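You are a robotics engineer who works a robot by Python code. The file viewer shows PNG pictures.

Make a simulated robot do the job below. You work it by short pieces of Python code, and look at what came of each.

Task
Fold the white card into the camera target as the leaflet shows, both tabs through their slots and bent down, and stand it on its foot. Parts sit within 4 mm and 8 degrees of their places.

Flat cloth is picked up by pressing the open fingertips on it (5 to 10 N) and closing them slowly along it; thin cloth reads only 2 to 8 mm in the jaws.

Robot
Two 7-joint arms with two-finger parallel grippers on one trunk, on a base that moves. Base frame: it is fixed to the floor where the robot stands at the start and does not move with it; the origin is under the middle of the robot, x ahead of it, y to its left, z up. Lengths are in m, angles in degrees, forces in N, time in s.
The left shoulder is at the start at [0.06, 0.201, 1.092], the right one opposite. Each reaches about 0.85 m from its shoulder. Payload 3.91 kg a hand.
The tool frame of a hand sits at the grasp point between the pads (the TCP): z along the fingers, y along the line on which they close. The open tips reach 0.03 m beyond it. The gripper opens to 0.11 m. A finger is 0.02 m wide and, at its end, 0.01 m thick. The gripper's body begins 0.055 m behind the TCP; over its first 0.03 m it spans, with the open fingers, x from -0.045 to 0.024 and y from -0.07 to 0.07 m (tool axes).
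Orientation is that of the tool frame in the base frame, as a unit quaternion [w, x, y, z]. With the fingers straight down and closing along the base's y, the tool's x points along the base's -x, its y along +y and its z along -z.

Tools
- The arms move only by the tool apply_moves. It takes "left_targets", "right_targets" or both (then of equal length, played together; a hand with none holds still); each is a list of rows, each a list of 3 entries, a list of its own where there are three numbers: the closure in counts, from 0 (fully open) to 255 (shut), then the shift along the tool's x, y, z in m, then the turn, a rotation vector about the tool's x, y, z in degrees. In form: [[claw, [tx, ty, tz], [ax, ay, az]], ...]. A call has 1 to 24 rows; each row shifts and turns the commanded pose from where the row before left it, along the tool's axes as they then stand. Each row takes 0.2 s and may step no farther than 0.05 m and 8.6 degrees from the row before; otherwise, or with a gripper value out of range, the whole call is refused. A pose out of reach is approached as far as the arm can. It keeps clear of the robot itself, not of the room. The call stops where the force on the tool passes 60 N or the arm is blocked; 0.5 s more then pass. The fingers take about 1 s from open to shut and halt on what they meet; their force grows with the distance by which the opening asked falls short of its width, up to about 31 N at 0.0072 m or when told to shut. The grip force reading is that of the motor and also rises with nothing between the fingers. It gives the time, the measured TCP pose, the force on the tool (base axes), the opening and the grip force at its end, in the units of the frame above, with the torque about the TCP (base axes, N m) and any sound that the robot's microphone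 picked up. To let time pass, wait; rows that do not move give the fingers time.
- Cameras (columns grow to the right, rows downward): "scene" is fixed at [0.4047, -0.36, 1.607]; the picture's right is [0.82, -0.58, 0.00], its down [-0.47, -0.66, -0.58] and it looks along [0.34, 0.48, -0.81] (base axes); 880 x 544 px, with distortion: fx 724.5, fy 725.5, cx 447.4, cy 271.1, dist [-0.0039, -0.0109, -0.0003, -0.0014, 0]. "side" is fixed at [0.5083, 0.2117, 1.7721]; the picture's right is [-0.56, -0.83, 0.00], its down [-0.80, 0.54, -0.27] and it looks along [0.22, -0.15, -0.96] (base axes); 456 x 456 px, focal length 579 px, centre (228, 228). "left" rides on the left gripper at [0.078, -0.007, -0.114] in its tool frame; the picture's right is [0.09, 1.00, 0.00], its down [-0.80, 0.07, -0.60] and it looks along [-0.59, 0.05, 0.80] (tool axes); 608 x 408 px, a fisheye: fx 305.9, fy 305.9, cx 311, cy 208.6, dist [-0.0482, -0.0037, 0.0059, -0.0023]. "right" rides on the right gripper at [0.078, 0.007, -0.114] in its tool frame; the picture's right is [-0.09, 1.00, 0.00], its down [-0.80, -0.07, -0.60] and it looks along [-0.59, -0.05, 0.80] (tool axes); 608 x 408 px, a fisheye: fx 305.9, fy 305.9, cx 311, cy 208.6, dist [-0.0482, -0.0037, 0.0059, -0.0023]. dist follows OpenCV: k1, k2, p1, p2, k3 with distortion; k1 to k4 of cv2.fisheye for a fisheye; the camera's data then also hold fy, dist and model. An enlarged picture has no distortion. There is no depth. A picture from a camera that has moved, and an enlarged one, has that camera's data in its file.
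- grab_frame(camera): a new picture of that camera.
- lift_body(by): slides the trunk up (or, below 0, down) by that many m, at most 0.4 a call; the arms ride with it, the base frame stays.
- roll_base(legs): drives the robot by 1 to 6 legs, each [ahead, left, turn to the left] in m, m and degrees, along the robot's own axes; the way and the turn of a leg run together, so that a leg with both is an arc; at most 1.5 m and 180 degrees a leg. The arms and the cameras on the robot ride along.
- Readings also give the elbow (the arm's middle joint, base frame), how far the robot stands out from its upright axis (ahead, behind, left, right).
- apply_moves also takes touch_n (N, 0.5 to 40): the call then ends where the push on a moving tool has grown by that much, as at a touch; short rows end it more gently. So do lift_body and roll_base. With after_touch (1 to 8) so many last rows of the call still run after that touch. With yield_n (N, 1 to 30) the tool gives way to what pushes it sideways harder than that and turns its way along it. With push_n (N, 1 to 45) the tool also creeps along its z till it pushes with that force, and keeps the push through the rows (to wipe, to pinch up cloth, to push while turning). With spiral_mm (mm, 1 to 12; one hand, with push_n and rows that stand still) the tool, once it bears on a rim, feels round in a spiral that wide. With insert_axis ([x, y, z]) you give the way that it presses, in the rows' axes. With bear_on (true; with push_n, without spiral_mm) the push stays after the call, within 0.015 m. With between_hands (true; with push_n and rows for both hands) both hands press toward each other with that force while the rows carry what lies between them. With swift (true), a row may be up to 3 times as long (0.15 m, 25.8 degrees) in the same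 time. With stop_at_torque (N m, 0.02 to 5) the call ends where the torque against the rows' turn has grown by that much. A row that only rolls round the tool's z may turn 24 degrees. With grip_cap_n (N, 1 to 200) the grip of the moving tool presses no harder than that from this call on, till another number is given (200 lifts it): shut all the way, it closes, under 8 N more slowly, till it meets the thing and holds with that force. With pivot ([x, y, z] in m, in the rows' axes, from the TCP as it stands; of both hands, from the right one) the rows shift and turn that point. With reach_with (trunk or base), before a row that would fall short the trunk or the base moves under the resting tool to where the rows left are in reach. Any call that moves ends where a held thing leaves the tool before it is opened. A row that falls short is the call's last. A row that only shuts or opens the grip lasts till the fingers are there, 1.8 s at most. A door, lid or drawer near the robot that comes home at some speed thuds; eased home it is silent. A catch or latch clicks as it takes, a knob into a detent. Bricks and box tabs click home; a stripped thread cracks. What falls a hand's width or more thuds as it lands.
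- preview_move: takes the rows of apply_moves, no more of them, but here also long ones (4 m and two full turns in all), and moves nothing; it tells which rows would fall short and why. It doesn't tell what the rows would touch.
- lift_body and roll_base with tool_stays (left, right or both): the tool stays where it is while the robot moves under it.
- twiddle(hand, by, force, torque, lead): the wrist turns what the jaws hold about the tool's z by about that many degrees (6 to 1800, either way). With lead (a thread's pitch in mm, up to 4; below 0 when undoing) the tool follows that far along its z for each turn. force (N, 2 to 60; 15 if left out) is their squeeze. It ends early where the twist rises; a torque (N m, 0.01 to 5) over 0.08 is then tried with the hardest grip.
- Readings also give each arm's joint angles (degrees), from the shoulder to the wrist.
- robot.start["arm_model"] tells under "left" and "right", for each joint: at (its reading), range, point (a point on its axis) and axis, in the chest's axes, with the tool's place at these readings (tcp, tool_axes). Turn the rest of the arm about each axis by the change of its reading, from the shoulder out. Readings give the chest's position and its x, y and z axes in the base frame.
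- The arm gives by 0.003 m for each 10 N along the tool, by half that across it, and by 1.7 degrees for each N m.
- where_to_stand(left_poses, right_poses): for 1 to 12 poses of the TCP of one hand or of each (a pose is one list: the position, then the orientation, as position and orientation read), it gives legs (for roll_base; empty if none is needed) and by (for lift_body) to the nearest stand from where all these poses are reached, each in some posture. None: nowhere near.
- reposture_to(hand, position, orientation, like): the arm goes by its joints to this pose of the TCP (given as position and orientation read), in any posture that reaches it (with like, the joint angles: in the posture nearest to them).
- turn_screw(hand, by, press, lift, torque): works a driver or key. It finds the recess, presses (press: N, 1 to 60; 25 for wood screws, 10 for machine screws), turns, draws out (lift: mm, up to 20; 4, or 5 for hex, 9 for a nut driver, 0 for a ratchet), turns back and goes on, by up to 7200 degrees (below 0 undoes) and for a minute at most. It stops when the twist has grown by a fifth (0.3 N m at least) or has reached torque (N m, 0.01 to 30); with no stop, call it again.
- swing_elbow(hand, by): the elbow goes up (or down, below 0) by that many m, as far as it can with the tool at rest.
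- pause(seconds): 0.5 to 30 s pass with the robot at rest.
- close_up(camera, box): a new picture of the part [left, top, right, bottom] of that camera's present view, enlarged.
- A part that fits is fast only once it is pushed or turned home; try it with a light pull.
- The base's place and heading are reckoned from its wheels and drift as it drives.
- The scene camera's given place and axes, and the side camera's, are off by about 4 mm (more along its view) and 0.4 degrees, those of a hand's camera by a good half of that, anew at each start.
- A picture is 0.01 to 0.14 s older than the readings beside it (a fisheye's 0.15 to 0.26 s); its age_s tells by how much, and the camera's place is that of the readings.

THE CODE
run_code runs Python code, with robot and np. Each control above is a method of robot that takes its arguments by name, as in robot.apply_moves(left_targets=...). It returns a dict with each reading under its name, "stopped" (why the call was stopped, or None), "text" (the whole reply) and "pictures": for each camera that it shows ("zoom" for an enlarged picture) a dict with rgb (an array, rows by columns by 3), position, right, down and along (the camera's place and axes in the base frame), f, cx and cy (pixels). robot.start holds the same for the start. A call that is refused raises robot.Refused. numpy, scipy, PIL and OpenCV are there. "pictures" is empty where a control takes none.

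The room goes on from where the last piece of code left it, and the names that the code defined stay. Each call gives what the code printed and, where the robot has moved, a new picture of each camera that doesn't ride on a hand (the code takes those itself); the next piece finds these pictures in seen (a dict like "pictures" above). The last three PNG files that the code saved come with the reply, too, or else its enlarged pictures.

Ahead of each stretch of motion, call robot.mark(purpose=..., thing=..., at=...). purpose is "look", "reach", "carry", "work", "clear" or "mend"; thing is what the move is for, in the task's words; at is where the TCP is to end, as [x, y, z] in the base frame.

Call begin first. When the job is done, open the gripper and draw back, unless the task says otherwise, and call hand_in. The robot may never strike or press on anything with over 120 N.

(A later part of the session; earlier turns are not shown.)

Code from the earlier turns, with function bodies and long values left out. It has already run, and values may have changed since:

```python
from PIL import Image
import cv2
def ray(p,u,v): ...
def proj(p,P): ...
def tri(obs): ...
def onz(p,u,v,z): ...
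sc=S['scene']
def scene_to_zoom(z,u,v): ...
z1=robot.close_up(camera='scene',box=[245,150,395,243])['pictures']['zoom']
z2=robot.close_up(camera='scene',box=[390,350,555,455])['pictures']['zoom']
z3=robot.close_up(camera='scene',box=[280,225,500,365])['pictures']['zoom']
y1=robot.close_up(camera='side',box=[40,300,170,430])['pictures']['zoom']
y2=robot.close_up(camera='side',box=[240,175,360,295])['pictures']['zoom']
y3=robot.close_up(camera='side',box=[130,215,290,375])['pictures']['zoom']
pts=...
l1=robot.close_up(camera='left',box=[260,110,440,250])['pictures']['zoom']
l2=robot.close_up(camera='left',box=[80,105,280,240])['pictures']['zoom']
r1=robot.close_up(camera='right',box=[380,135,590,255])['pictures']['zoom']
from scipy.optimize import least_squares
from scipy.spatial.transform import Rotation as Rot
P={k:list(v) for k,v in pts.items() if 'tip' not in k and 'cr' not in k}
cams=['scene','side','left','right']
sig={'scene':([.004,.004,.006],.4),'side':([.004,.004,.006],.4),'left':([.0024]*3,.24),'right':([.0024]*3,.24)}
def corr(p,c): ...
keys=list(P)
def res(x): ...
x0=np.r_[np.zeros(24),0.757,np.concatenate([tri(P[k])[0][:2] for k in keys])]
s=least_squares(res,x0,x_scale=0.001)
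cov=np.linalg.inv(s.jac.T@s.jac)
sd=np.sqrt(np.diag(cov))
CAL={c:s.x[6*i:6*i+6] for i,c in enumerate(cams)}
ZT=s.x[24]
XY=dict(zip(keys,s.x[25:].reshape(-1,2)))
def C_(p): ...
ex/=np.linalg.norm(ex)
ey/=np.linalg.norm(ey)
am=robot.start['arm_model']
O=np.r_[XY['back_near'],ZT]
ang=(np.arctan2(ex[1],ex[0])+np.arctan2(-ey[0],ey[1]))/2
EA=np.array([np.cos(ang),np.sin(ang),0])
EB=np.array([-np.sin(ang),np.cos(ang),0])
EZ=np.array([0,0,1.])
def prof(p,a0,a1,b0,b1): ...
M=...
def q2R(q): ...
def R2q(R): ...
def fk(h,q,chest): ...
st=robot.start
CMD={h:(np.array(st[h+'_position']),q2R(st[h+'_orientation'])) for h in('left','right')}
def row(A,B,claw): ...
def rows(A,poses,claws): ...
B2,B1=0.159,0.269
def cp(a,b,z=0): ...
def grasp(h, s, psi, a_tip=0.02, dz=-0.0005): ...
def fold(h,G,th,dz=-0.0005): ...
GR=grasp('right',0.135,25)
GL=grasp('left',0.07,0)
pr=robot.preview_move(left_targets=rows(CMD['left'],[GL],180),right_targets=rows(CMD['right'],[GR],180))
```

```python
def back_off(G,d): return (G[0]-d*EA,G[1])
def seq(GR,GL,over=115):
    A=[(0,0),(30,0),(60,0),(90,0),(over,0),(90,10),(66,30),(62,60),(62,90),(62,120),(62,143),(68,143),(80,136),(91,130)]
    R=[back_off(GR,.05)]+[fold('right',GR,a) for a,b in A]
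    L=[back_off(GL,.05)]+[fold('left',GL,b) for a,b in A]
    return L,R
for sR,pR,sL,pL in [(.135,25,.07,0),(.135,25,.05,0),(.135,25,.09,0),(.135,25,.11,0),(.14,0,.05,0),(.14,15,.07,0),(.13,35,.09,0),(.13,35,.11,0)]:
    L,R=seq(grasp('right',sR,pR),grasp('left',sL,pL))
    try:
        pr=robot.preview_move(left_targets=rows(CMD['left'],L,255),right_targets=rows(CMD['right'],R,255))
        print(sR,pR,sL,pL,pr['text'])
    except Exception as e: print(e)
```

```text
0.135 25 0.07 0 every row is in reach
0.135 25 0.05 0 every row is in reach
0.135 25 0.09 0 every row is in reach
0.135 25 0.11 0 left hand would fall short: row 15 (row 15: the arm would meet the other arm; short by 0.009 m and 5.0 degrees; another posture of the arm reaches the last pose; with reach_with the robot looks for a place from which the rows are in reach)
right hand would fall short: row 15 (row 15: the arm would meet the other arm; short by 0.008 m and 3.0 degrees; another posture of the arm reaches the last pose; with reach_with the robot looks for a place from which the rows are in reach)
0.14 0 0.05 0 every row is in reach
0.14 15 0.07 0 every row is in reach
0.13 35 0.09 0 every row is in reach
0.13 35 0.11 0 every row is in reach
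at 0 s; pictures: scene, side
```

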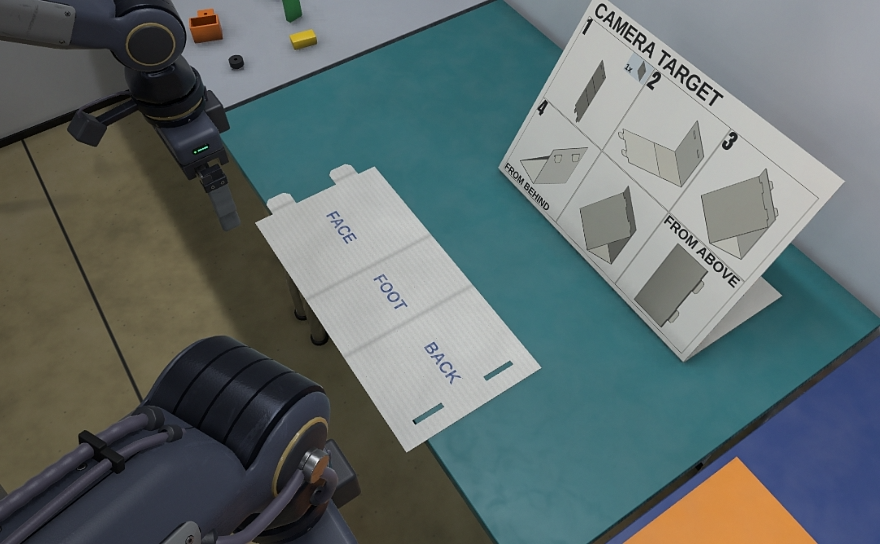

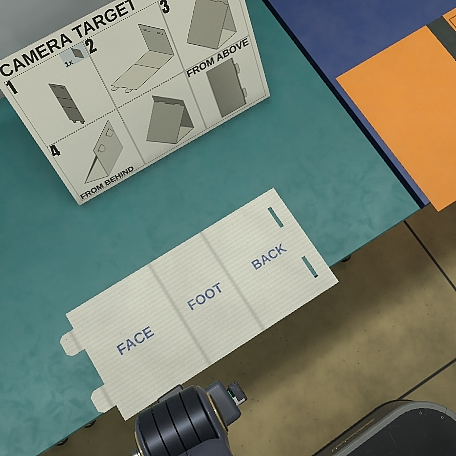

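```python
def tabpose(u,h,tilt,sign=1,a=0.105):
    # near-bottom edge of the fingertips at u behind the back, h above the table
    t=np.radians(tilt)
    z=-np.cos(t)*EZ+np.sin(t)*EB
    n=np.cos(t)*EB+np.sin(t)*EZ      # finger side facing the back
    x=sign*n
    e=cp(a,B2-u,h)
    return e-0.01*n-0.03*z,np.c_[x,np.cross(z,x),z]
for sR,pR,sL,pL in [(.1475,15,.08,0),(.1475,15,.09,0),(.1475,15,.10,0),(.1475,15,.11,0)]:
  for over in (115,125):
    L,R=seq(grasp('right',sR,pR),grasp('left',sL,pL),over)
    pr=robot.preview_move(left_targets=rows(CMD['left'],L,255),right_targets=rows(CMD['right'],R,255))
    print(sR,pR,sL,pL,over,pr['text'][:200])
GR=grasp('right',.1475,15);GL=grasp('left',.08,0)
for sign in (1,-1):
    A=[(0,0),(66,70),(91,130)]
    R=[fold('right',GR,a) for a,b in A];L=[fold('left',GL,b) for a,b in A]
    L+=[back_off(L[-1],.04)]
    L+=[(L[-1][0]+np.array([0,.1,.08]),L[-1][1])]
    T=tabpose(0.005,0.19,8,sign)
    L+=[(T[0]+np.array([-.03,.13,.02]),T[1]),T,tabpose(0.02,0.134,8,sign),tabpose(0.005,0.116,8,sign)]
    R+=[R[-1]]*6
    try:
        pr=robot.preview_move(left_targets=rows(CMD['left'],L,[255]*3+[220]*2+[23]*4),right_targets=rows(CMD['right'],R,255))
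        print(sign,pr['text'])
    except Exception as e: print(sign,e)
```

```text
0.1475 15 0.08 0 115 every row is in reach
0.1475 15 0.08 0 125 every row is in reach
0.1475 15 0.09 0 115 right hand would fall short: row 15 (row 15: the arm would meet the other arm; short by 0.005 m and 2.0 degrees; another posture of the arm reaches the last pose; with reach_with the robot looks for a
0.1475 15 0.09 0 125 right hand would fall short: row 15 (row 15: the arm would meet the other arm; short by 0.006 m and 2.0 degrees; another posture of the arm reaches the last pose; with reach_with the robot looks for a
0.1475 15 0.1 0 115 right hand would fall short: row 15 (row 15: the arm would meet the other arm; short by 0.026 m and 10.0 degrees; another posture of the arm reaches the last pose; with reach_with the robot looks for 
0.1475 15 0.1 0 125 right hand would fall short: row 15 (row 15: the arm would meet the other arm; short by 0.027 m and 10.0 degrees; another posture of the arm reaches the last pose; with reach_with the robot looks for 
0.1475 15 0.11 0 115 right hand would fall short: row 14, 15 (row 14: the arm would meet the other arm; short by 0.019 m and 7.0 degrees; another posture of the arm reaches the last pose; with reach_with the robot looks f
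0.1475 15 0.11 0 125 right hand would fall short: row 14, 15 (row 14: the arm would meet the other arm; short by 0.02 m and 8.0 degrees; another posture of the arm reaches the last pose; with reach_with the robot looks fo
1 every row is in reach
-1 left hand would fall short: row 6, 7, 8, 9 (row 6: the arm would meet the other arm; short by 0.131 m and 110.0 degrees; another posture of the arm reaches the last pose; with reach_with the robot looks for a place from which the rows are in reach)
at 0 s; pictures: scene, side
```

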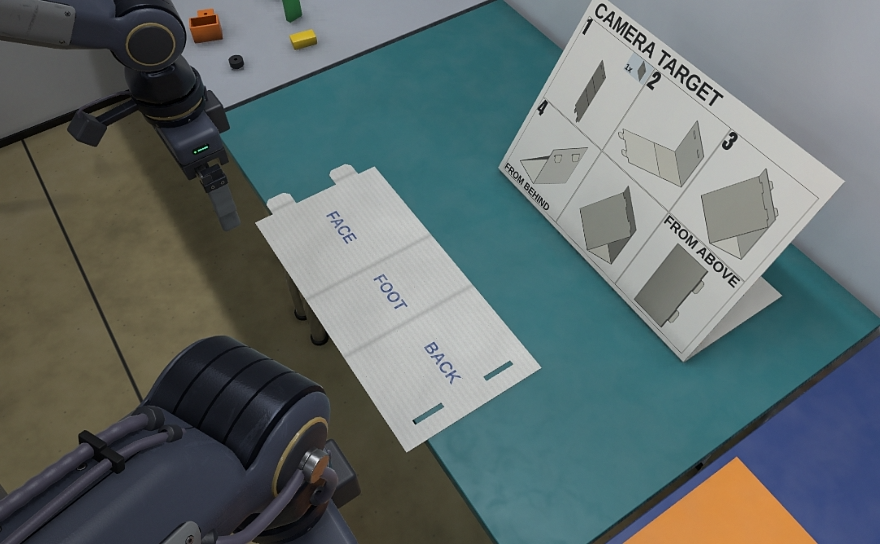

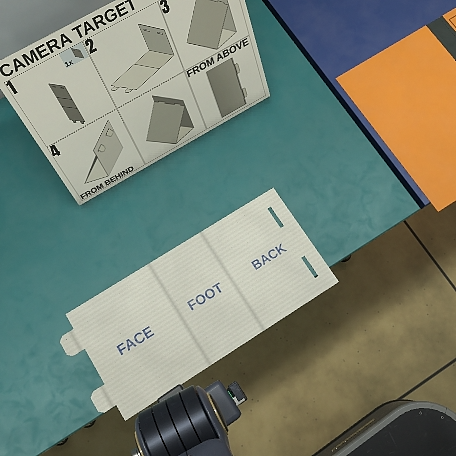

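```python
def bez(Ps,t):
    Ps=[np.array(p,float) for p in Ps]
    while len(Ps)>1: Ps=[(1-t)*a+t*b for a,b in zip(Ps[:-1],Ps[1:])]
    return Ps[0]
def ease(n,k=0.2):
    t=(np.arange(n)+.5)/n;v=np.minimum(1,np.minimum(t,1-t)/k+0.1);return np.cumsum(v)/v.sum()
def rint(R0,R1,t): return R0@Rot.from_rotvec(Rot.from_matrix(R0.T@R1).as_rotvec()*t).as_matrix()
def path(A,B,n,via=(),rf=lambda t:t):
    return [(bez([A[0],*via,B[0]],t),rint(A[1],B[1],rf(t))) for t in ease(n)]
def meas(r,h): return np.array(r[h+'_position']),q2R(r[h+'_orientation'])
LAST=robot.start
def go(L=None,R=None,cl=None,cr=None,**kw):
    global LAST
    a={}
    if L is not None: a['left_targets']=rows(CMD['left'],L,cl)
    if R is not None: a['right_targets']=rows(CMD['right'],R,cr)
    r=robot.apply_moves(**a,**kw);LAST=r
    print('t',r['t'],'stopped',r['stopped'],{k:v for k,v in r.items() if k not in robot.start and k!='pictures'})
    for h,Pp in(('left',L),('right',R)):
        m=meas(r,h)
        if Pp is not None: CMD[h]=Pp[-1] if not r['stopped'] else m
        print(h,m[0],'err mm',((m[0]-CMD[h][0])*1000).round(1),'deg',np.degrees(Rot.from_matrix(m[1]@CMD[h][1].T).as_rotvec()).round(2),'F',r[h+'_ft_force'],'T',r[h+'_ft_torque'],'open',r[h+'_opening'],r[h+'_grip_force'])
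    return r
def pv(L=None,R=None,cl=None,cr=None):
    a={}
    if L is not None: a['left_targets']=rows(CMD['left'],L,cl)
    if R is not None: a['right_targets']=rows(CMD['right'],R,cr)
    mx=[(round(max(np.linalg.norm(x[1]) for x in v),4),round(max(np.linalg.norm(x[2]) for x in v),2)) for v in a.values()]
    t=robot.preview_move(**a)['text'];print(mx,t);return t=='every row is in reach'
GR=grasp('right',.1475,20);GL=grasp('left',.075,0)
PL=back_off(GL,.035);PR=back_off(GR,.038)
n=19
L=path(CMD['left'],PL,n,via=[[0.47,0.28,0.80]]);R=path(CMD['right'],PR,n,via=[[0.45,-0.10,0.80]])
cl=[int(185*t) for t in ease(n)]
if pv(L,R,cl,cl):
    robot.mark(purpose='reach',thing='white card (face and back edges)',at=[float(x) for x in GR[0]])
    r=go(L,R,cl,cl);print(r['text'])
```

```text
[(np.float64(0.0223), np.float64(7.47)), (np.float64(0.0323), np.float64(6.89))] every row is in reach
t 5.1 stopped None {"left joints allow a turn about the tool's z of": [300.0, -130.0], "right joints allow a turn about the tool's z of": [140.0, -290.0]}
left [0.5182 0.2846 0.7529] err mm [-0.7 -2.  -0.5] deg [ 0.05 -0.29 -0.08] F [-0.5, 0.3, -0.7] T [-0.03, -0.02, -0.04] open 0.0298 0.0
right [ 0.5081 -0.0559  0.7531] err mm [-0.9  0.1 -0.3] deg [ 0.   -0.    0.22] F [-0.6, -0.1, 0.9] T [0.0, -0.01, 0.02] open 0.0302 0.1
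t: 5.1
left_position: [0.5182, 0.2846, 0.7529]
left_orientation: [-0.495, 0.492, -0.506, 0.508]
left_ft_force: [-0.5, 0.3, -0.7]
left_ft_torque: [-0.03, -0.02, -0.04]
left_opening: 0.0298
left_grip_force: 0.0
left_joint angles: [93.0, 118.3, 57.7, 96.9, -85.8, -30.0, 34.4]
left_elbow: [0.0438, 0.4238, 0.8377]
right_position: [0.5081, -0.0559, 0.7531]
right_orientation: [0.412, 0.412, 0.575, 0.575]
right_ft_force: [-0.6, -0.1, 0.9]
right_ft_torque: [0.0, -0.01, 0.02]
right_opening: 0.0302
right_grip_force: 0.1
right_joint angles: [34.2, 101.8, 20.6, 97.3, -48.7, -79.9, 42.9]
right_elbow: [0.333, -0.3523, 0.963]
left joints allow a turn about the tool's z of: [300.0, -130.0]
right joints allow a turn about the tool's z of: [140.0, -290.0]
trunk travel left (down, up): [-0.536, 0.054]
robot x, y, heading: [-0.0002, 0.0029, 0.1]
stands out: [0.548, 0.287, 0.506, 0.431]
chest position: [0.0019, 0.0005, 1.0907]
chest axes: [[1.0, 0.0, -0.0016], [0.0, 1.0, -0.0004], [0.0016, 0.0004, 1.0]]
at 5 s; pictures: scene, side
```

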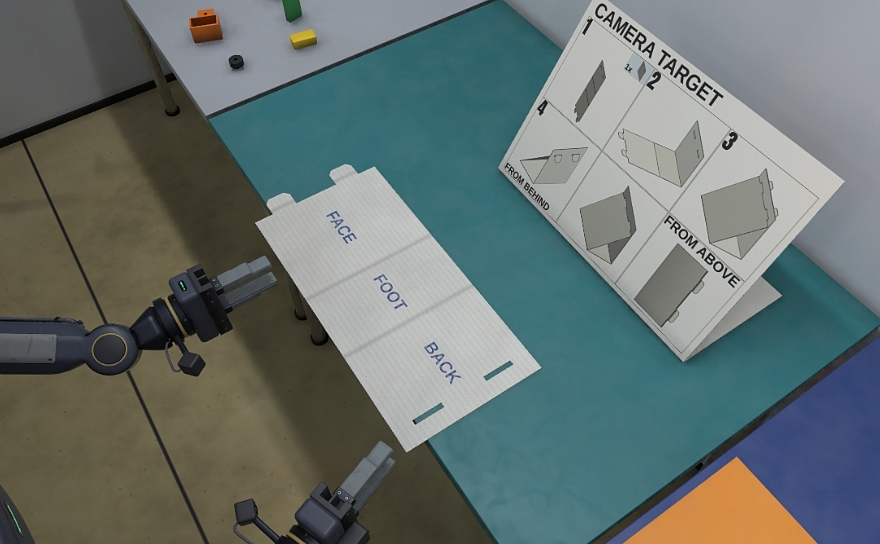

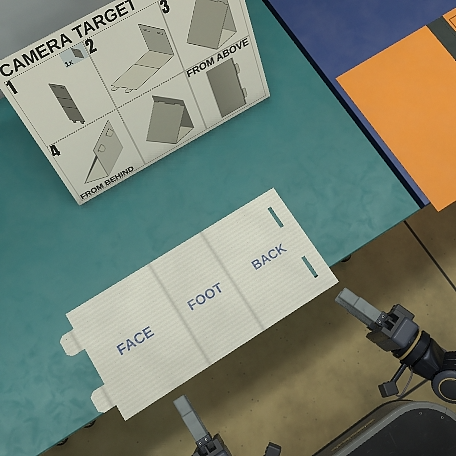

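```python
def zoom(cam,box):
    z=robot.close_up(camera=cam,box=[float(b) for b in box])['pictures']['zoom'];z['cam']=cam;return z
def grab(cam):
    z=robot.grab_frame(camera=cam)['pictures'][cam];z['cam']=cam;return z
fl=grab('left');fr=grab('right')
Image.fromarray(np.hstack([fl['rgb'],fr['rgb']])).save('a.png')
l3=zoom('left',[230,90,410,270]);r3=zoom('right',[220,90,400,270])
Image.fromarray(np.hstack([l3['rgb'],r3['rgb']])).save('b.png')
M1={h:meas(LAST,h) for h in('left','right')}
```

```text
at 5 s; pictures: a.png, b.png
```

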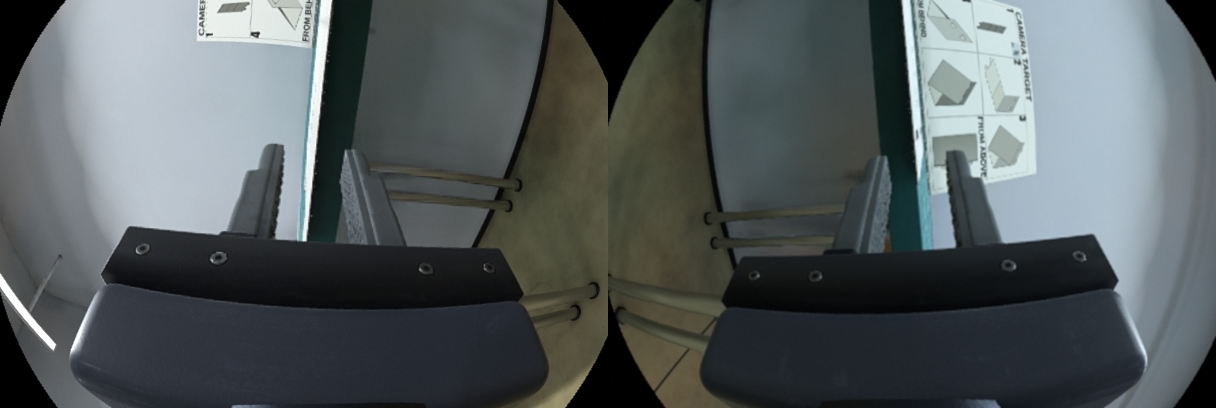

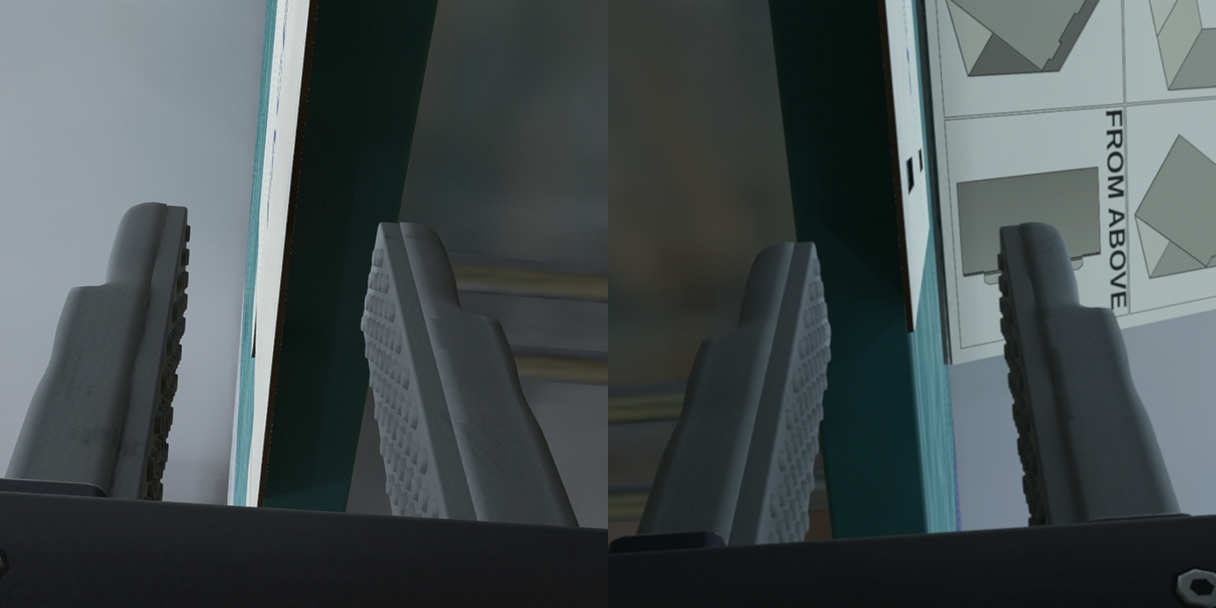

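```python
z4=zoom('scene',[195,230,342,321]);z5=zoom('scene',[310,420,457,511])
y4=zoom('side',[150,378,226,454]);y5=zoom('side',[315,265,391,341])
Image.fromarray(z4['rgb']).save('a.png');Image.fromarray(z5['rgb']).save('b.png')
Image.fromarray(np.hstack([y4['rgb'],y5['rgb']])).save('c.png')
```

```text
at 5 s; pictures: a.png, b.png, c.png
```

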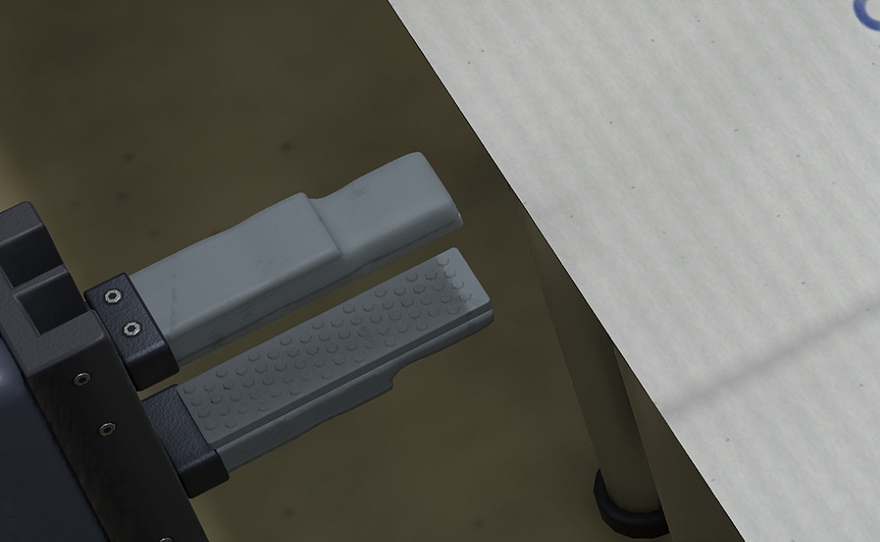

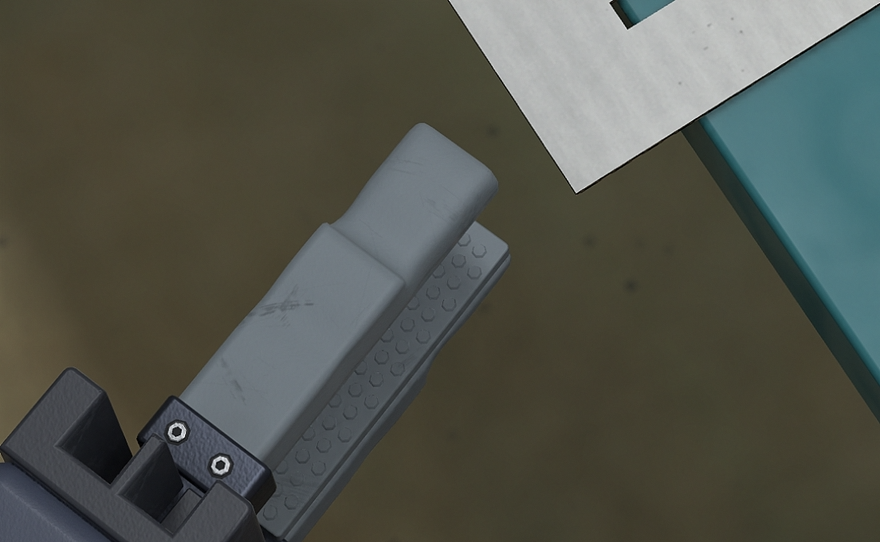

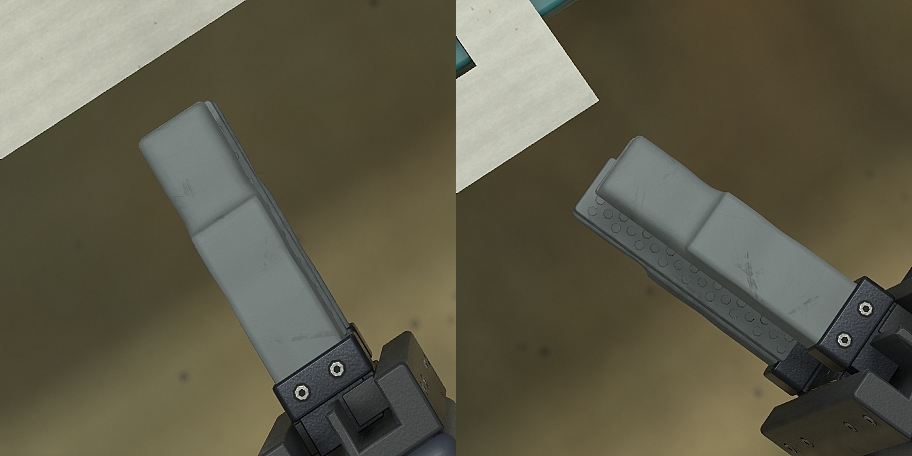

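```python
op={'left':0.0298,'right':0.0302}
# (hand, kind, sx, sy, pic,u,v)
F=[('left','s',-1,-1,z4,113,296),('left','s',1,-1,z4,131,329),('left','s',-1,-1,y4,302,392),('left','s',1,-1,y4,337,369),
('right','s',1,1,z5,177,431),('right','s',-1,1,z5,220,465),('right','s',1,1,y5,388.5,340),('right','s',-1,1,y5,410,308.5),
('left','p',-1,1,z4,456,246),('left','p',1,1,z4,492,302),('right','p',-1,-1,z5,509.5,245),('right','p',1,-1,y5,118,208),('right','p',-1,-1,y5,155,157),
('left','p',1,-1,l3,186,207),('left','p',1,1,l3,379,223),('right','p',1,-1,r3,206,242),('right','p',1,1,r3,393,226)]
P['back_near']=P['back_near'][:4]+[(z5,576.5,193),(y5,143,100),(r3,306,331)]
edge=[(l3,309,0),(l3,258,507),(r3,278,0)]
def res2(x):
    o=list(res(x[:-18]));g=x[-18:-12];dh={'left':x[-12:-6],'right':x[-6:]}
    C={c:x[6*i:6*i+6] for i,c in enumerate(cams)}
    for h,k,sx,sy,p,u,v in F:
        a=g[:3] if k=='s' else g[3:]
        X=M1[h][0]+M1[h][1]@np.array([sx*a[0],sy*(op[h]/2+a[1]),a[2]])
        if p['cam'] in('scene','side'): X=X+dh[h][:3]
        o+=list((proj(corr(p,C[p['cam']]),X)[0]-[u,v])/1.5)
    xy=dict(zip(keys,x[25:-18].reshape(-1,2)))
    A=np.r_[xy['back_near'],x[24]];B=np.r_[xy['face_near'],x[24]]
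    for p,u,v in edge:
        oo,d=ray(corr(p,C[p['cam']]),u,v);nn=np.cross(d,B-A);o.append((A-oo)@nn/np.linalg.norm(nn)/0.0004)
    o+=list((g[3:]-[0.01,0.0005,0.03])/0.0007)+list(x[-12:]/0.0005)
    return np.array(o)
s2=least_squares(res2,np.r_[s.x,0.005,0.02,-0.05,0.01,0,0.03,np.zeros(12)],x_scale=0.001)
sd=np.sqrt(np.diag(np.linalg.inv(s2.jac.T@s2.jac)))
print('z',s2.x[24],sd[24],'rms',np.sqrt(np.mean(s2.fun**2)),sd[25:27],s2.x[-18:]);print(s2.fun[-52:].round(1))
CAL={c:s2.x[6*i:6*i+6] for i,c in enumerate(cams)}
for c in cams: print(c,CAL[c][:3],np.degrees(CAL[c][3:]))
ZT=s2.x[24];XY=dict(zip(keys,s2.x[25:-18].reshape(-1,2)))
O=np.r_[XY['back_near'],ZT]
ey=(XY['face_far']-XY['back_far'])+(XY['face_near']-XY['back_near']);ang=np.arctan2(-ey[0],ey[1])
EA=np.array([np.cos(ang),np.sin(ang),0]);EB=np.array([-np.sin(ang),np.cos(ang),0])
print(O,np.degrees(ang))
for k in('face_far','face_near','back_far','slotN_a','slotN_b','tN1'): d=np.r_[XY[k],ZT]-O;print(k,round(d@EA*1000,1),round(d@EB*1000,1))
print('cr1',prof(z3,10,200,255,283),prof(y3,10,200,255,283))
print('cr2',prof(z3,10,200,147,171),prof(y3,10,200,147,171))
print('table edge a',[round((onz(C_(p),u,v,ZT-0.002)-O)@EA*1000,1) for p,u,v in [(z5,700,120),(z5,879,385),(z1,0,128),(y2,340,349),(y2,455,274)]])
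r4=zoom('right',[270,140,340,210])
```

```text
z 0.751694312948144 0.00019290406667806485 rms 0.45769589777549785 [0.0006 0.0007] [ 0.0055  0.017  -0.049   0.0098  0.0008  0.0302 -0.0004  0.0004 -0.0001  0.     -0.     -0.      0.0006  0.0002 -0.      0.      0.      0.    ]
[-0.1  0.2  0.6 -0.1  0.4  0.   0.4 -0.3 -0.2  0.1  0.1 -0.3  0.4 -0.2  0.2  0.   0.3  0.2 -0.3 -0.9  0.1  0.5  0.   0.7  0.  -0.   0.9  0.5 -0.1 -0.1 -0.4
 -0.3  0.6 -0.2  0.2  0.8 -0.5 -0.2  0.4  0.3 -0.8  0.8 -0.2  0.  -0.  -0.   1.1  0.4 -0.   0.   0.   0. ]
scene [ 0.0018  0.0013 -0.0027] [-0.2052 -0.105   0.0724]
side [ 0.0003 -0.0017  0.0007] [ 0.1682 -0.0091  0.0299]
left [ 0.0001 -0.0001  0.003 ] [ 0.0906 -0.0281  0.1286]
right [ 0.001  -0.001  -0.0022] [0.0777 0.0186 0.1562]
[ 0.5557 -0.0588  0.7517] -1.5920011990533653
face_far 210.3 438.2
face_near -0.1 438.0
back_far 210.2 0.2
slotN_a 72.0 32.0
slotN_b 71.9 24.8
tN1 62.8 469.1
cr1 (np.float64(269.75), np.float64(269.6271351395885)) (np.float64(269.75), np.float64(269.51189297904284))
cr2 (np.float64(159.75), np.float64(159.71787033366482)) (np.float64(159.5), np.float64(159.4801886353608))
table edge a [np.float64(30.3), np.float64(29.9), np.float64(31.1), np.float64(31.2), np.float64(31.6)]
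at 5 s; pictures: 057_zoom.png
```

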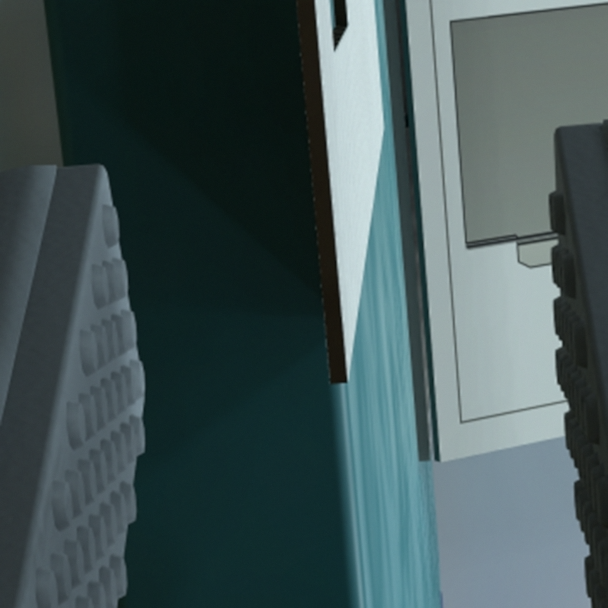

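```python
B2,B1=0.1596,0.2696
print('thick',17/r4['f']*((np.r_[XY['back_near'],ZT]-r4['position'])@r4['along']))
DZ=-0.0005
GR=grasp('right',.148,20,0.021);GL=grasp('left',.075,0,0.024)
ch=np.array(LAST['chest position'])
def ik(h,q,T,ch):
    q=np.array(q,float)
    for _ in range(60):
        p,R,J=fk(h,q,ch)
        e=np.r_[T[0]-p,0.2*Rot.from_matrix(T[1]@R.T).as_rotvec()]
        if np.linalg.norm(e)<1e-5:break
        Jm=np.array([np.r_[np.cross(a,p-o),0.2*a] for o,a in J]).T
        dq=Jm.T@np.linalg.solve(Jm@Jm.T+1e-5*np.eye(6),e);dq*=min(1,0.05/np.abs(dq).max())
        q+=np.degrees(dq)
    return q
L,R=seq(GR,GL)
for h,Pp in(('left',L),('right',R)):
    q=LAST[h+'_joint angles'];print(h,fk(h,q,ch)[0])
    for T in Pp[1:]:
        q=ik(h,q,T,ch);print(q.round(0),fk(h,q,ch)[2][3][0])
pv(L[1:],R[1:],255,255)
```

```text
thick 0.0013718764029688423
left [0.517  0.2852 0.754 ]
[ 86. 119.  63.  90. -83. -28.  34.] [0.0832 0.4211 0.8351]
[ 86. 119.  63.  90. -83. -28.  34.] [0.0832 0.4211 0.8351]
[ 86. 119.  63.  90. -83. -28.  34.] [0.0832 0.4211 0.8351]
[ 86. 119.  63.  90. -83. -28.  34.] [0.0832 0.4211 0.8351]
[ 86. 119.  63.  90. -83. -28.  34.] [0.0832 0.4211 0.8351]
[ 85. 118.  63.  93. -78. -29.  21.] [0.0843 0.4269 0.8403]
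[ 83. 114.  61.  97. -68. -33.  -6.] [0.0975 0.4444 0.8589]
[ 76. 107.  56. 103. -58. -44. -39.] [0.1361 0.4645 0.8926]
[ 68. 103.  50. 105. -52. -56. -69.] [0.1847 0.4634 0.9175]
[ 59. 102.  44. 104. -49. -66. -96.] [0.2329 0.4439 0.9311]
[  52.  102.   39.  100.  -47.  -73. -115.] [0.2643 0.4218 0.9363]
[  52.  102.   39.  100.  -47.  -73. -115.] [0.2643 0.4218 0.9363]
[  54.  102.   40.  102.  -47.  -71. -109.] [0.2555 0.4289 0.9351]
[  56.  102.   42.  103.  -48.  -69. -105.] [0.2474 0.4348 0.9338]
right [ 0.5085 -0.0553  0.7548]
[ 32. 101.  23.  91. -47. -75.  46.] [ 0.3406 -0.3448  0.9693]
[ 21.  86.  25. 107. -20. -75.  13.] [ 0.375  -0.3223  1.0743]
[  2.  77.  28. 108.  12. -78. -17.] [ 0.3891 -0.236   1.1594]
[-18.  79.  28.  94.  37. -81. -49.] [ 0.3753 -0.1263  1.187 ]
[-32.  89.  25.  73.  50. -83. -77.] [ 0.3473 -0.0361  1.1582]
[-18.  79.  27.  94.  37. -80. -49.] [ 0.3747 -0.1253  1.1881]
[ -3.  76.  28. 106.  18. -78. -23.] [ 0.3877 -0.2126  1.1728]
[ -0.  77.  28. 108.  14. -78. -19.] [ 0.3886 -0.2267  1.1659]
[ -0.  77.  28. 108.  14. -78. -19.] [ 0.3886 -0.2267  1.1659]
[ -0.  77.  28. 108.  14. -78. -19.] [ 0.3886 -0.2267  1.1659]
[ -0.  77.  28. 108.  14. -78. -19.] [ 0.3886 -0.2267  1.1659]
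[ -4.  76.  28. 106.  20. -78. -25.] [ 0.3871 -0.2053  1.176 ]
[-12.  77.  28. 100.  30. -79. -38.] [ 0.3813 -0.1613  1.1879]
[-19.  79.  27.  93.  38. -80. -50.] [ 0.3733 -0.1205  1.1891]
[(np.float64(0.0404), np.float64(30.0)), (np.float64(0.0819), np.float64(30.0))] every row is in reach
at 5 s; pictures: scene, side
```

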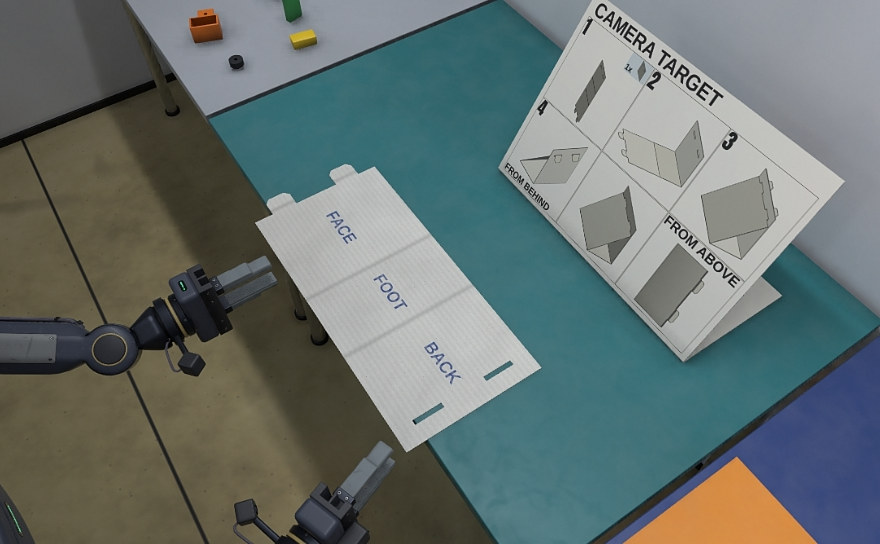

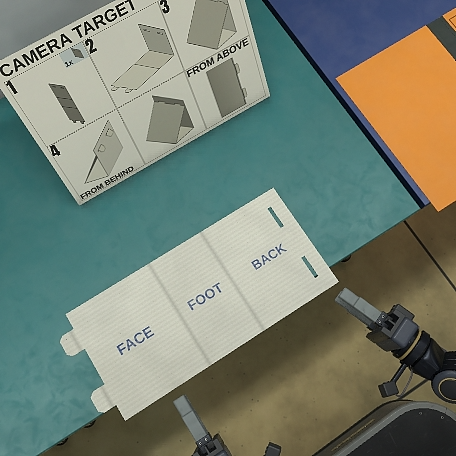

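```python
GR=grasp('right',.148,20,0.0215,dz=0.0001);GL=grasp('left',.075,0,0.0245,dz=0.0001)
robot.mark(purpose='reach',thing='white card (face and back edges)',at=[float(x) for x in GR[0]])
n=6
cl=[int(185+35*t) for t in ease(n)]
r=go(path(CMD['left'],GL,n),path(CMD['right'],GR,n),cl,cl)
ok=not r['stopped'] and all(abs(r[h+'_position'][2]-0.7514)<0.0008 and np.linalg.norm(r[h+'_ft_force'])<3 for h in('left','right'))
PRE={h:meas(r,h) for h in('left','right')}
print(r['left_joint angles'])
if ok:
    r=go([GL],[GR],255,255)
```

```text
t 7.0 stopped None {"left joints allow a turn about the tool's z of": [300.0, -130.0], "right joints allow a turn about the tool's z of": [140.0, -290.0]}
left [0.5596 0.2843 0.7502] err mm [-0.2 -1.5 -1.6] deg [-0.   -0.23 -0.01] F [0.7, 0.5, -1.2] T [0.01, 0.01, 0.0] open 0.0166 0.0
right [ 0.5514 -0.0578  0.7544] err mm [ 2.4 -0.5  2.6] deg [-0.13  0.09 -0.11] F [0.3, -0.6, 0.0] T [-0.01, -0.02, -0.01] open 0.014 0.0
[80.2, 111.2, 54.6, 90.7, -76.8, -38.9, 37.8]
at 7 s; pictures: scene, side
```

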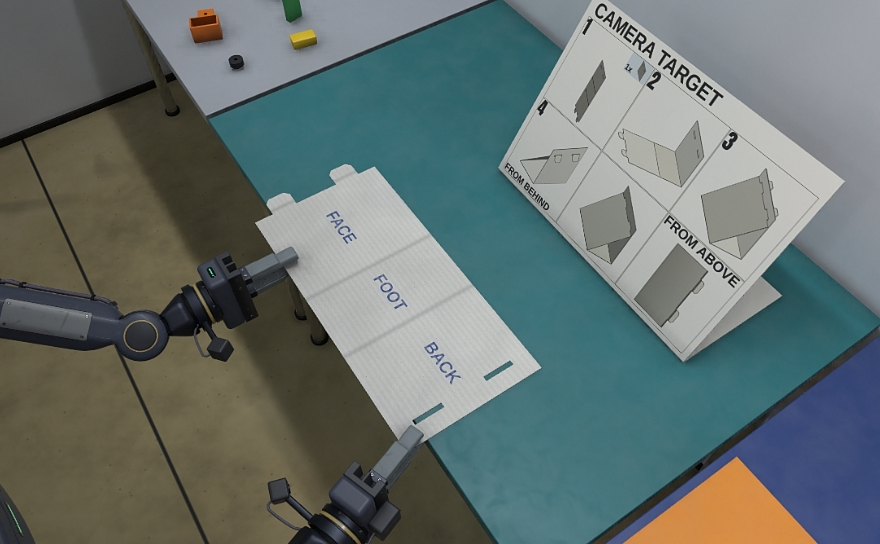

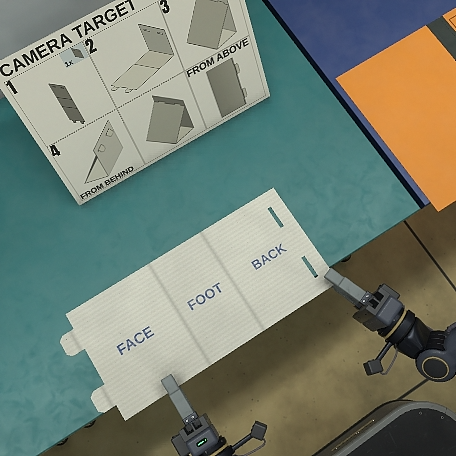

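```python
CAMT={}
for h in('left','right'):
    p=fl if h=='left' else fr
    Rc=np.array([p['right'],p['down'],p['along']]).T
    CAMT[h]=(M1[h][1].T@(p['position']-M1[h][0]),M1[h][1].T@Rc)
def pose_from(p):
    t,Rr=CAMT[p['cam']];Rc=np.array([p['right'],p['down'],p['along']]).T
    R=Rot.from_matrix(Rc@Rr.T).as_matrix();return p['position']-R@t,R
l5=zoom('left',[265,120,365,220]);r5=zoom('right',[260,120,360,220])
for p in(l5,r5): print(pose_from(p)[0],CMD[p['cam']][0])
Image.fromarray(np.hstack([l5['rgb'],r5['rgb']])).save('b.png')
print(LAST['text'])
```

```text
[0.5587 0.2835 0.7493] [0.5598 0.2858 0.7518]
[ 0.5508 -0.0578  0.7552] [ 0.549  -0.0573  0.7518]
t: 7.0
left_position: [0.5596, 0.2843, 0.7502]
left_orientation: [-0.494, 0.492, -0.506, 0.508]
left_ft_force: [0.7, 0.5, -1.2]
left_ft_torque: [0.01, 0.01, 0.0]
left_opening: 0.0166
left_grip_force: 0.0
left_joint angles: [80.2, 111.2, 54.6, 90.7, -76.8, -38.9, 37.8]
left_elbow: [0.1111, 0.4518, 0.8676]
right_position: [0.5514, -0.0578, 0.7544]
right_orientation: [0.414, 0.414, 0.574, 0.572]
right_ft_force: [0.3, -0.6, 0.0]
right_ft_torque: [-0.01, -0.02, -0.01]
right_opening: 0.014
right_grip_force: 0.0
right_joint angles: [32.1, 100.6, 23.2, 91.4, -46.5, -74.3, 46.1]
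right_elbow: [0.3437, -0.3466, 0.9704]
left joints allow a turn about the tool's z of: [300.0, -130.0]
right joints allow a turn about the tool's z of: [140.0, -290.0]
trunk travel left (down, up): [-0.536, 0.054]
robot x, y, heading: [-0.0002, 0.0029, 0.1]
stands out: [0.589, 0.287, 0.532, 0.425]
chest position: [0.0022, 0.0005, 1.0903]
chest axes: [[1.0, 0.0, -0.0019], [0.0, 1.0, -0.0005], [0.0019, 0.0005, 1.0]]
at 7 s; pictures: b.png
```

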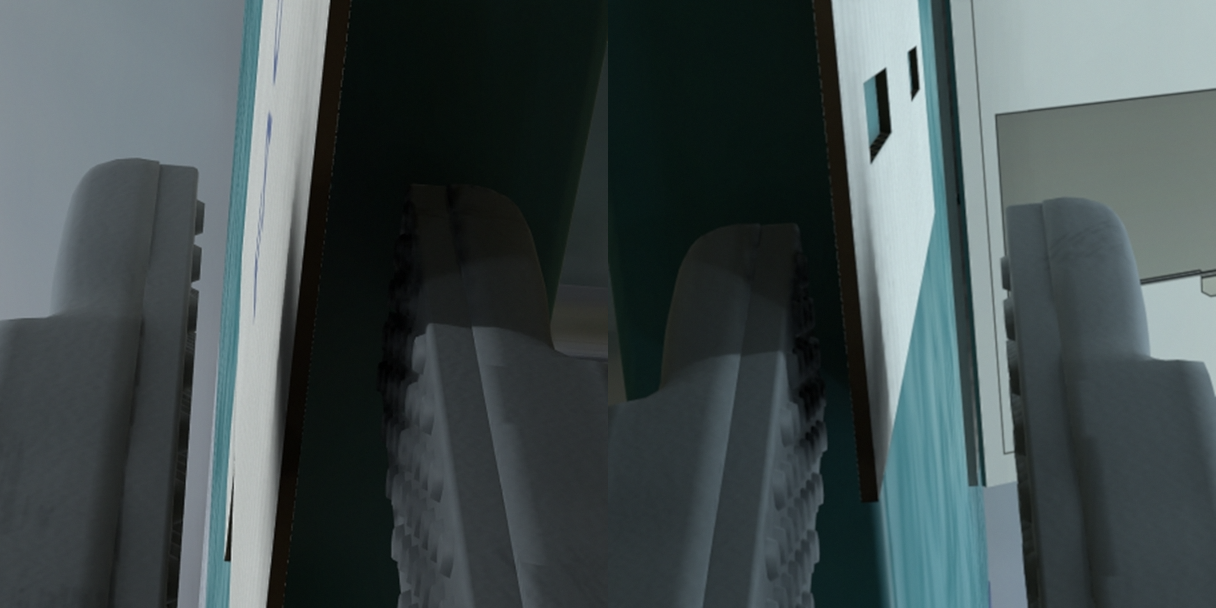

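```python
def sh(T,d): return (T[0]+np.array(d,float),T[1])
TR=sh(CMD['right'],[-0.001,0,-0.003]);TL=sh(CMD['left'],[0,0,0.0005])
r=go(path(CMD['left'],TL,2),path(CMD['right'],TR,2),220,220)
PRE={h:meas(r,h) for h in('left','right')}
ok=not r['stopped'] and all(abs(r[h+'_position'][2]-0.7514)<0.0012 and np.linalg.norm(r[h+'_ft_force'])<3 for h in('left','right'))
print(r['left_joint angles'],r['right_joint angles'])
if ok:
    r=go([TL],[TR],255,255)
    print(r['left_joint angles'],r['right_joint angles'])
l5=zoom('left',[265,120,365,220]);r5=zoom('right',[260,120,360,220])
for p in(l5,r5): print(pose_from(p)[0],CMD[p['cam']][0])
Image.fromarray(np.hstack([l5['rgb'],r5['rgb']])).save('b.png')
```

```text
t 7.8 stopped None {"left joints allow a turn about the tool's z of": [300.0, -130.0], "right joints allow a turn about the tool's z of": [140.0, -290.0]}
left [0.5587 0.2856 0.7524] err mm [-1.1 -0.2  0.1] deg [-0.06 -0.17 -0.07] F [0.4, -0.2, -0.2] T [-0.01, -0.01, 0.0] open 0.0166 0.1
right [ 0.5483 -0.0571  0.7505] err mm [0.3 0.2 1.7] deg [-0.08  0.16 -0.17] F [0.6, -0.3, 0.6] T [-0.01, 0.02, -0.02] open 0.014 0.0
[78.4, 108.5, 52.1, 91.0, -74.5, -42.0, 38.9] [32.3, 101.1, 22.9, 91.2, -46.9, -74.7, 46.2]
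t 8.6 stopped None {'left_mean force': [0.1, -0.21, 0.01], 'right_mean force': [0.18, -0.14, 0.22], "left joints allow a turn about the tool's z of": [300.0, -130.0], "right joints allow a turn about the tool's z of": [140.0, -290.0]}
left [0.5588 0.2851 0.7524] err mm [-1.  -0.7  0.1] deg [-0.06 -0.17 -0.07] F [-0.3, -0.3, 0.2] T [0.0, -0.03, -0.02] open 0.0005 31.4
right [ 0.5485 -0.0575  0.751 ] err mm [ 0.5 -0.2  2.2] deg [-0.04  0.23 -0.11] F [0.0, 0.6, 0.4] T [0.1, -0.01, 0.02] open 0.0004 31.0
[78.4, 108.6, 52.1, 91.0, -74.4, -42.0, 38.8] [32.3, 101.0, 22.9, 91.3, -46.9, -74.6, 46.3]
[0.5586 0.2851 0.7512] [0.5598 0.2858 0.7523]
[ 0.548  -0.0571  0.7513] [ 0.548  -0.0573  0.7488]
at 9 s; pictures: scene, side, b.png
```

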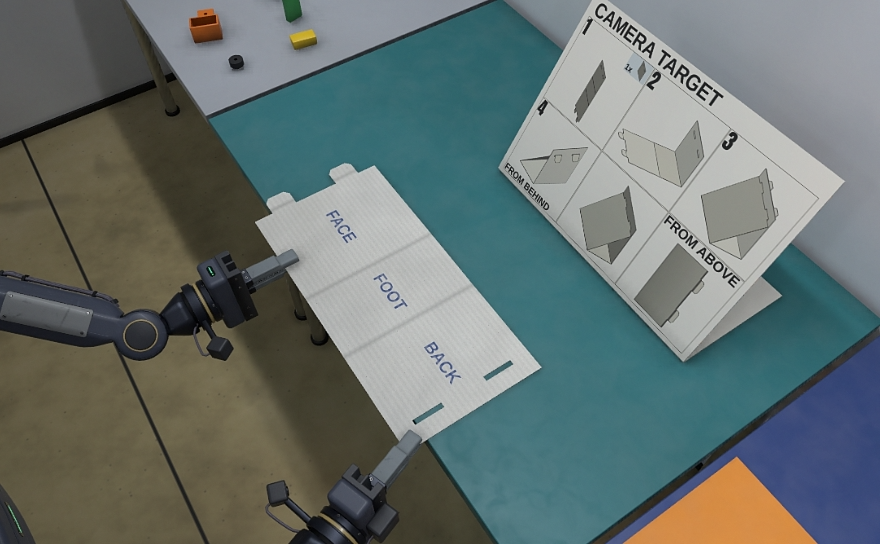

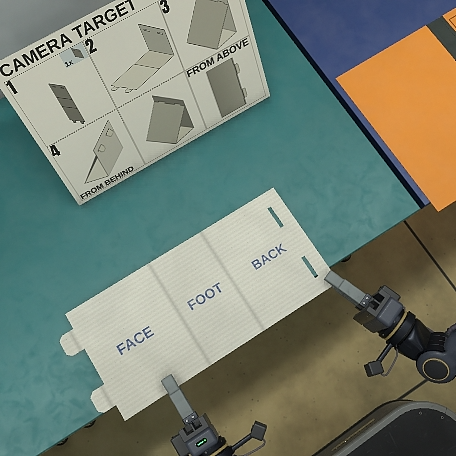

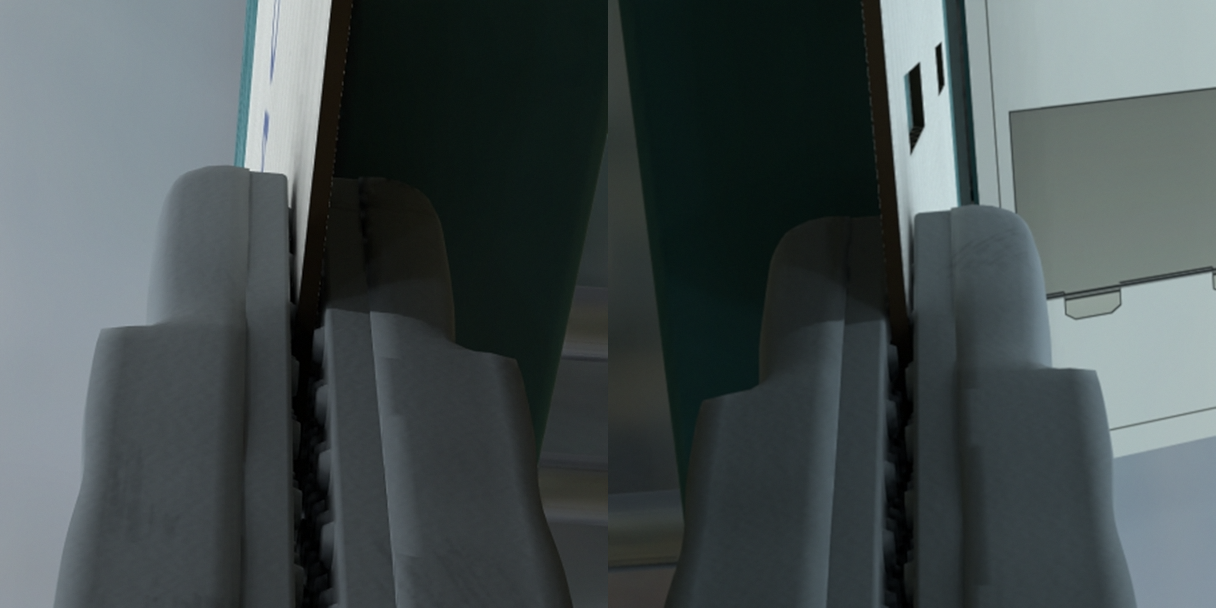

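```python
GRm=(np.array([0.5484,-0.0573,0.7510]),GR[1]);GLm=(np.array([0.5588,0.2852,0.7522]),GL[1])
CMD['right']=GRm;CMD['left']=GLm
T=fold('right',GRm,112)
robot.mark(purpose='work',thing='white card: fold the back up',at=[float(x) for x in T[0]])
R=[fold('right',GRm,112*t) for t in ease(20)]
if pv(None,R,None,255):
    r=go(None,R,None,255)
fl=grab('left');fr=grab('right')
Image.fromarray(np.hstack([fl['rgb'],fr['rgb']])).save('a.png')
```

```text
[(np.float64(0.0184), np.float64(6.67))] every row is in reach
t 12.9 stopped None {"right joints allow a turn about the tool's z of": [280.0, -110.0]}
left [0.5596 0.2849 0.7519] err mm [ 0.8 -0.3 -0.3] deg [ 0.11 -0.    0.33] F [1.2, -1.7, 0.7] T [0.04, 0.08, 0.2] open 0.0005 31.7
right [0.5559 0.1608 0.8975] err mm [ 1.5  0.8 -0.5] deg [ 0.09 -0.17 -0.08] F [-1.1, 0.6, 1.2] T [0.09, -0.08, 0.09] open 0.0004 30.2
at 13 s; pictures: scene, side, a.png
```

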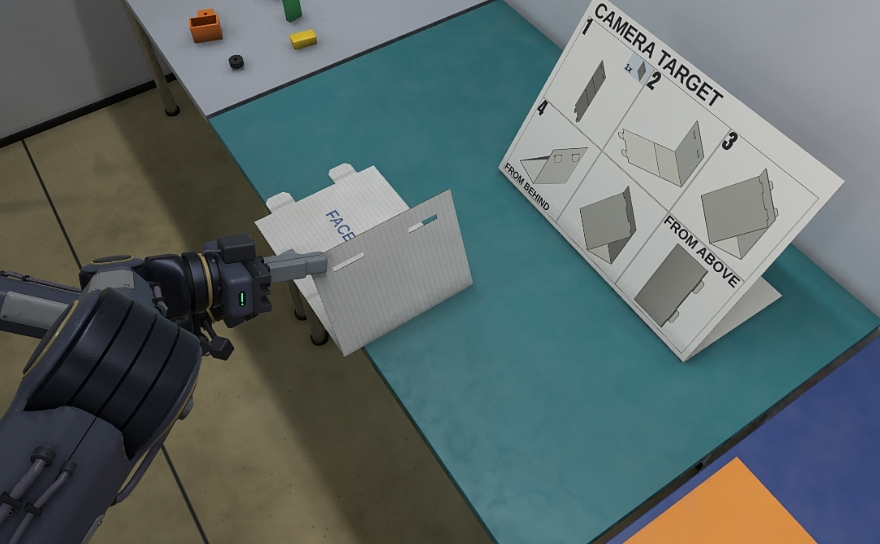

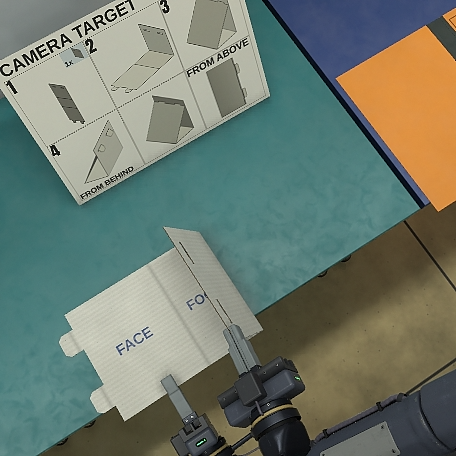

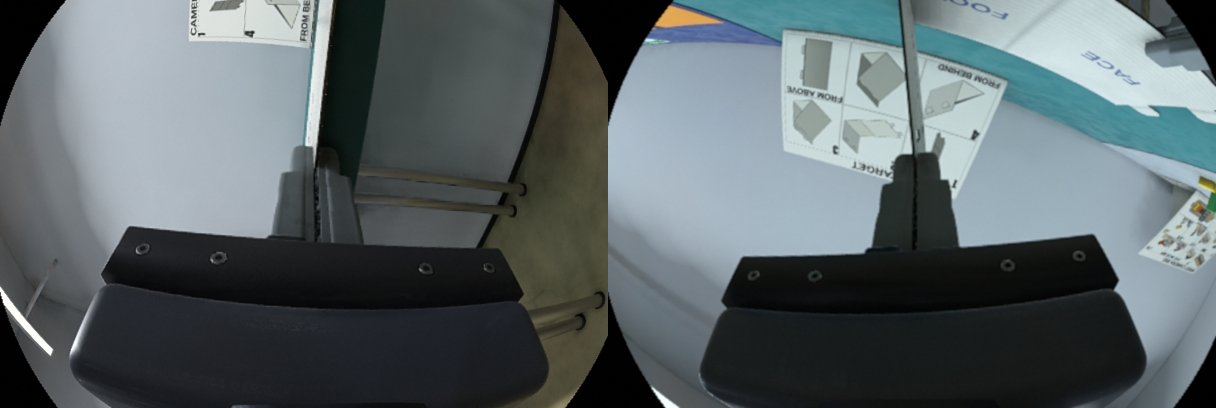

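```python
n=24
tb=list(112+(67-112)*ease(11,0.3))+[67]*13
tf=list(140.5*ease(n))
R=[fold('right',GRm,a) for a in tb];L=[fold('left',GLm,b) for b in tf]
robot.mark(purpose='work',thing='white card: fold the face over to the slots',at=[float(x) for x in L[-1][0]])
if pv(L,R,255,255):
    r=go(L,R,255,255)
fl=grab('left');fr=grab('right')
Image.fromarray(np.hstack([fl['rgb'],fr['rgb']])).save('a.png')
```

```text
[(np.float64(0.0091), np.float64(6.98)), (np.float64(0.0149), np.float64(5.4))] every row is in reach
t 18.0 stopped None {"left joints allow a turn about the tool's z of": [140.0, -300.0], "right joints allow a turn about the tool's z of": [250.0, -240.0]}
left [0.556  0.1541 0.7975] err mm [ 0.9  1.3 -0.2] deg [ 0.24 -0.25  0.22] F [2.6, -0.2, 2.2] T [0.03, -0.02, 0.22] open 0.0005 31.5
right [0.5534 0.039  0.8954] err mm [ 2.3  0.1 -1.4] deg [ 0.24 -0.13 -0.07] F [-1.5, -1.4, 3.6] T [0.06, -0.01, 0.02] open 0.0004 31.2
at 18 s; pictures: scene, side, a.png
```

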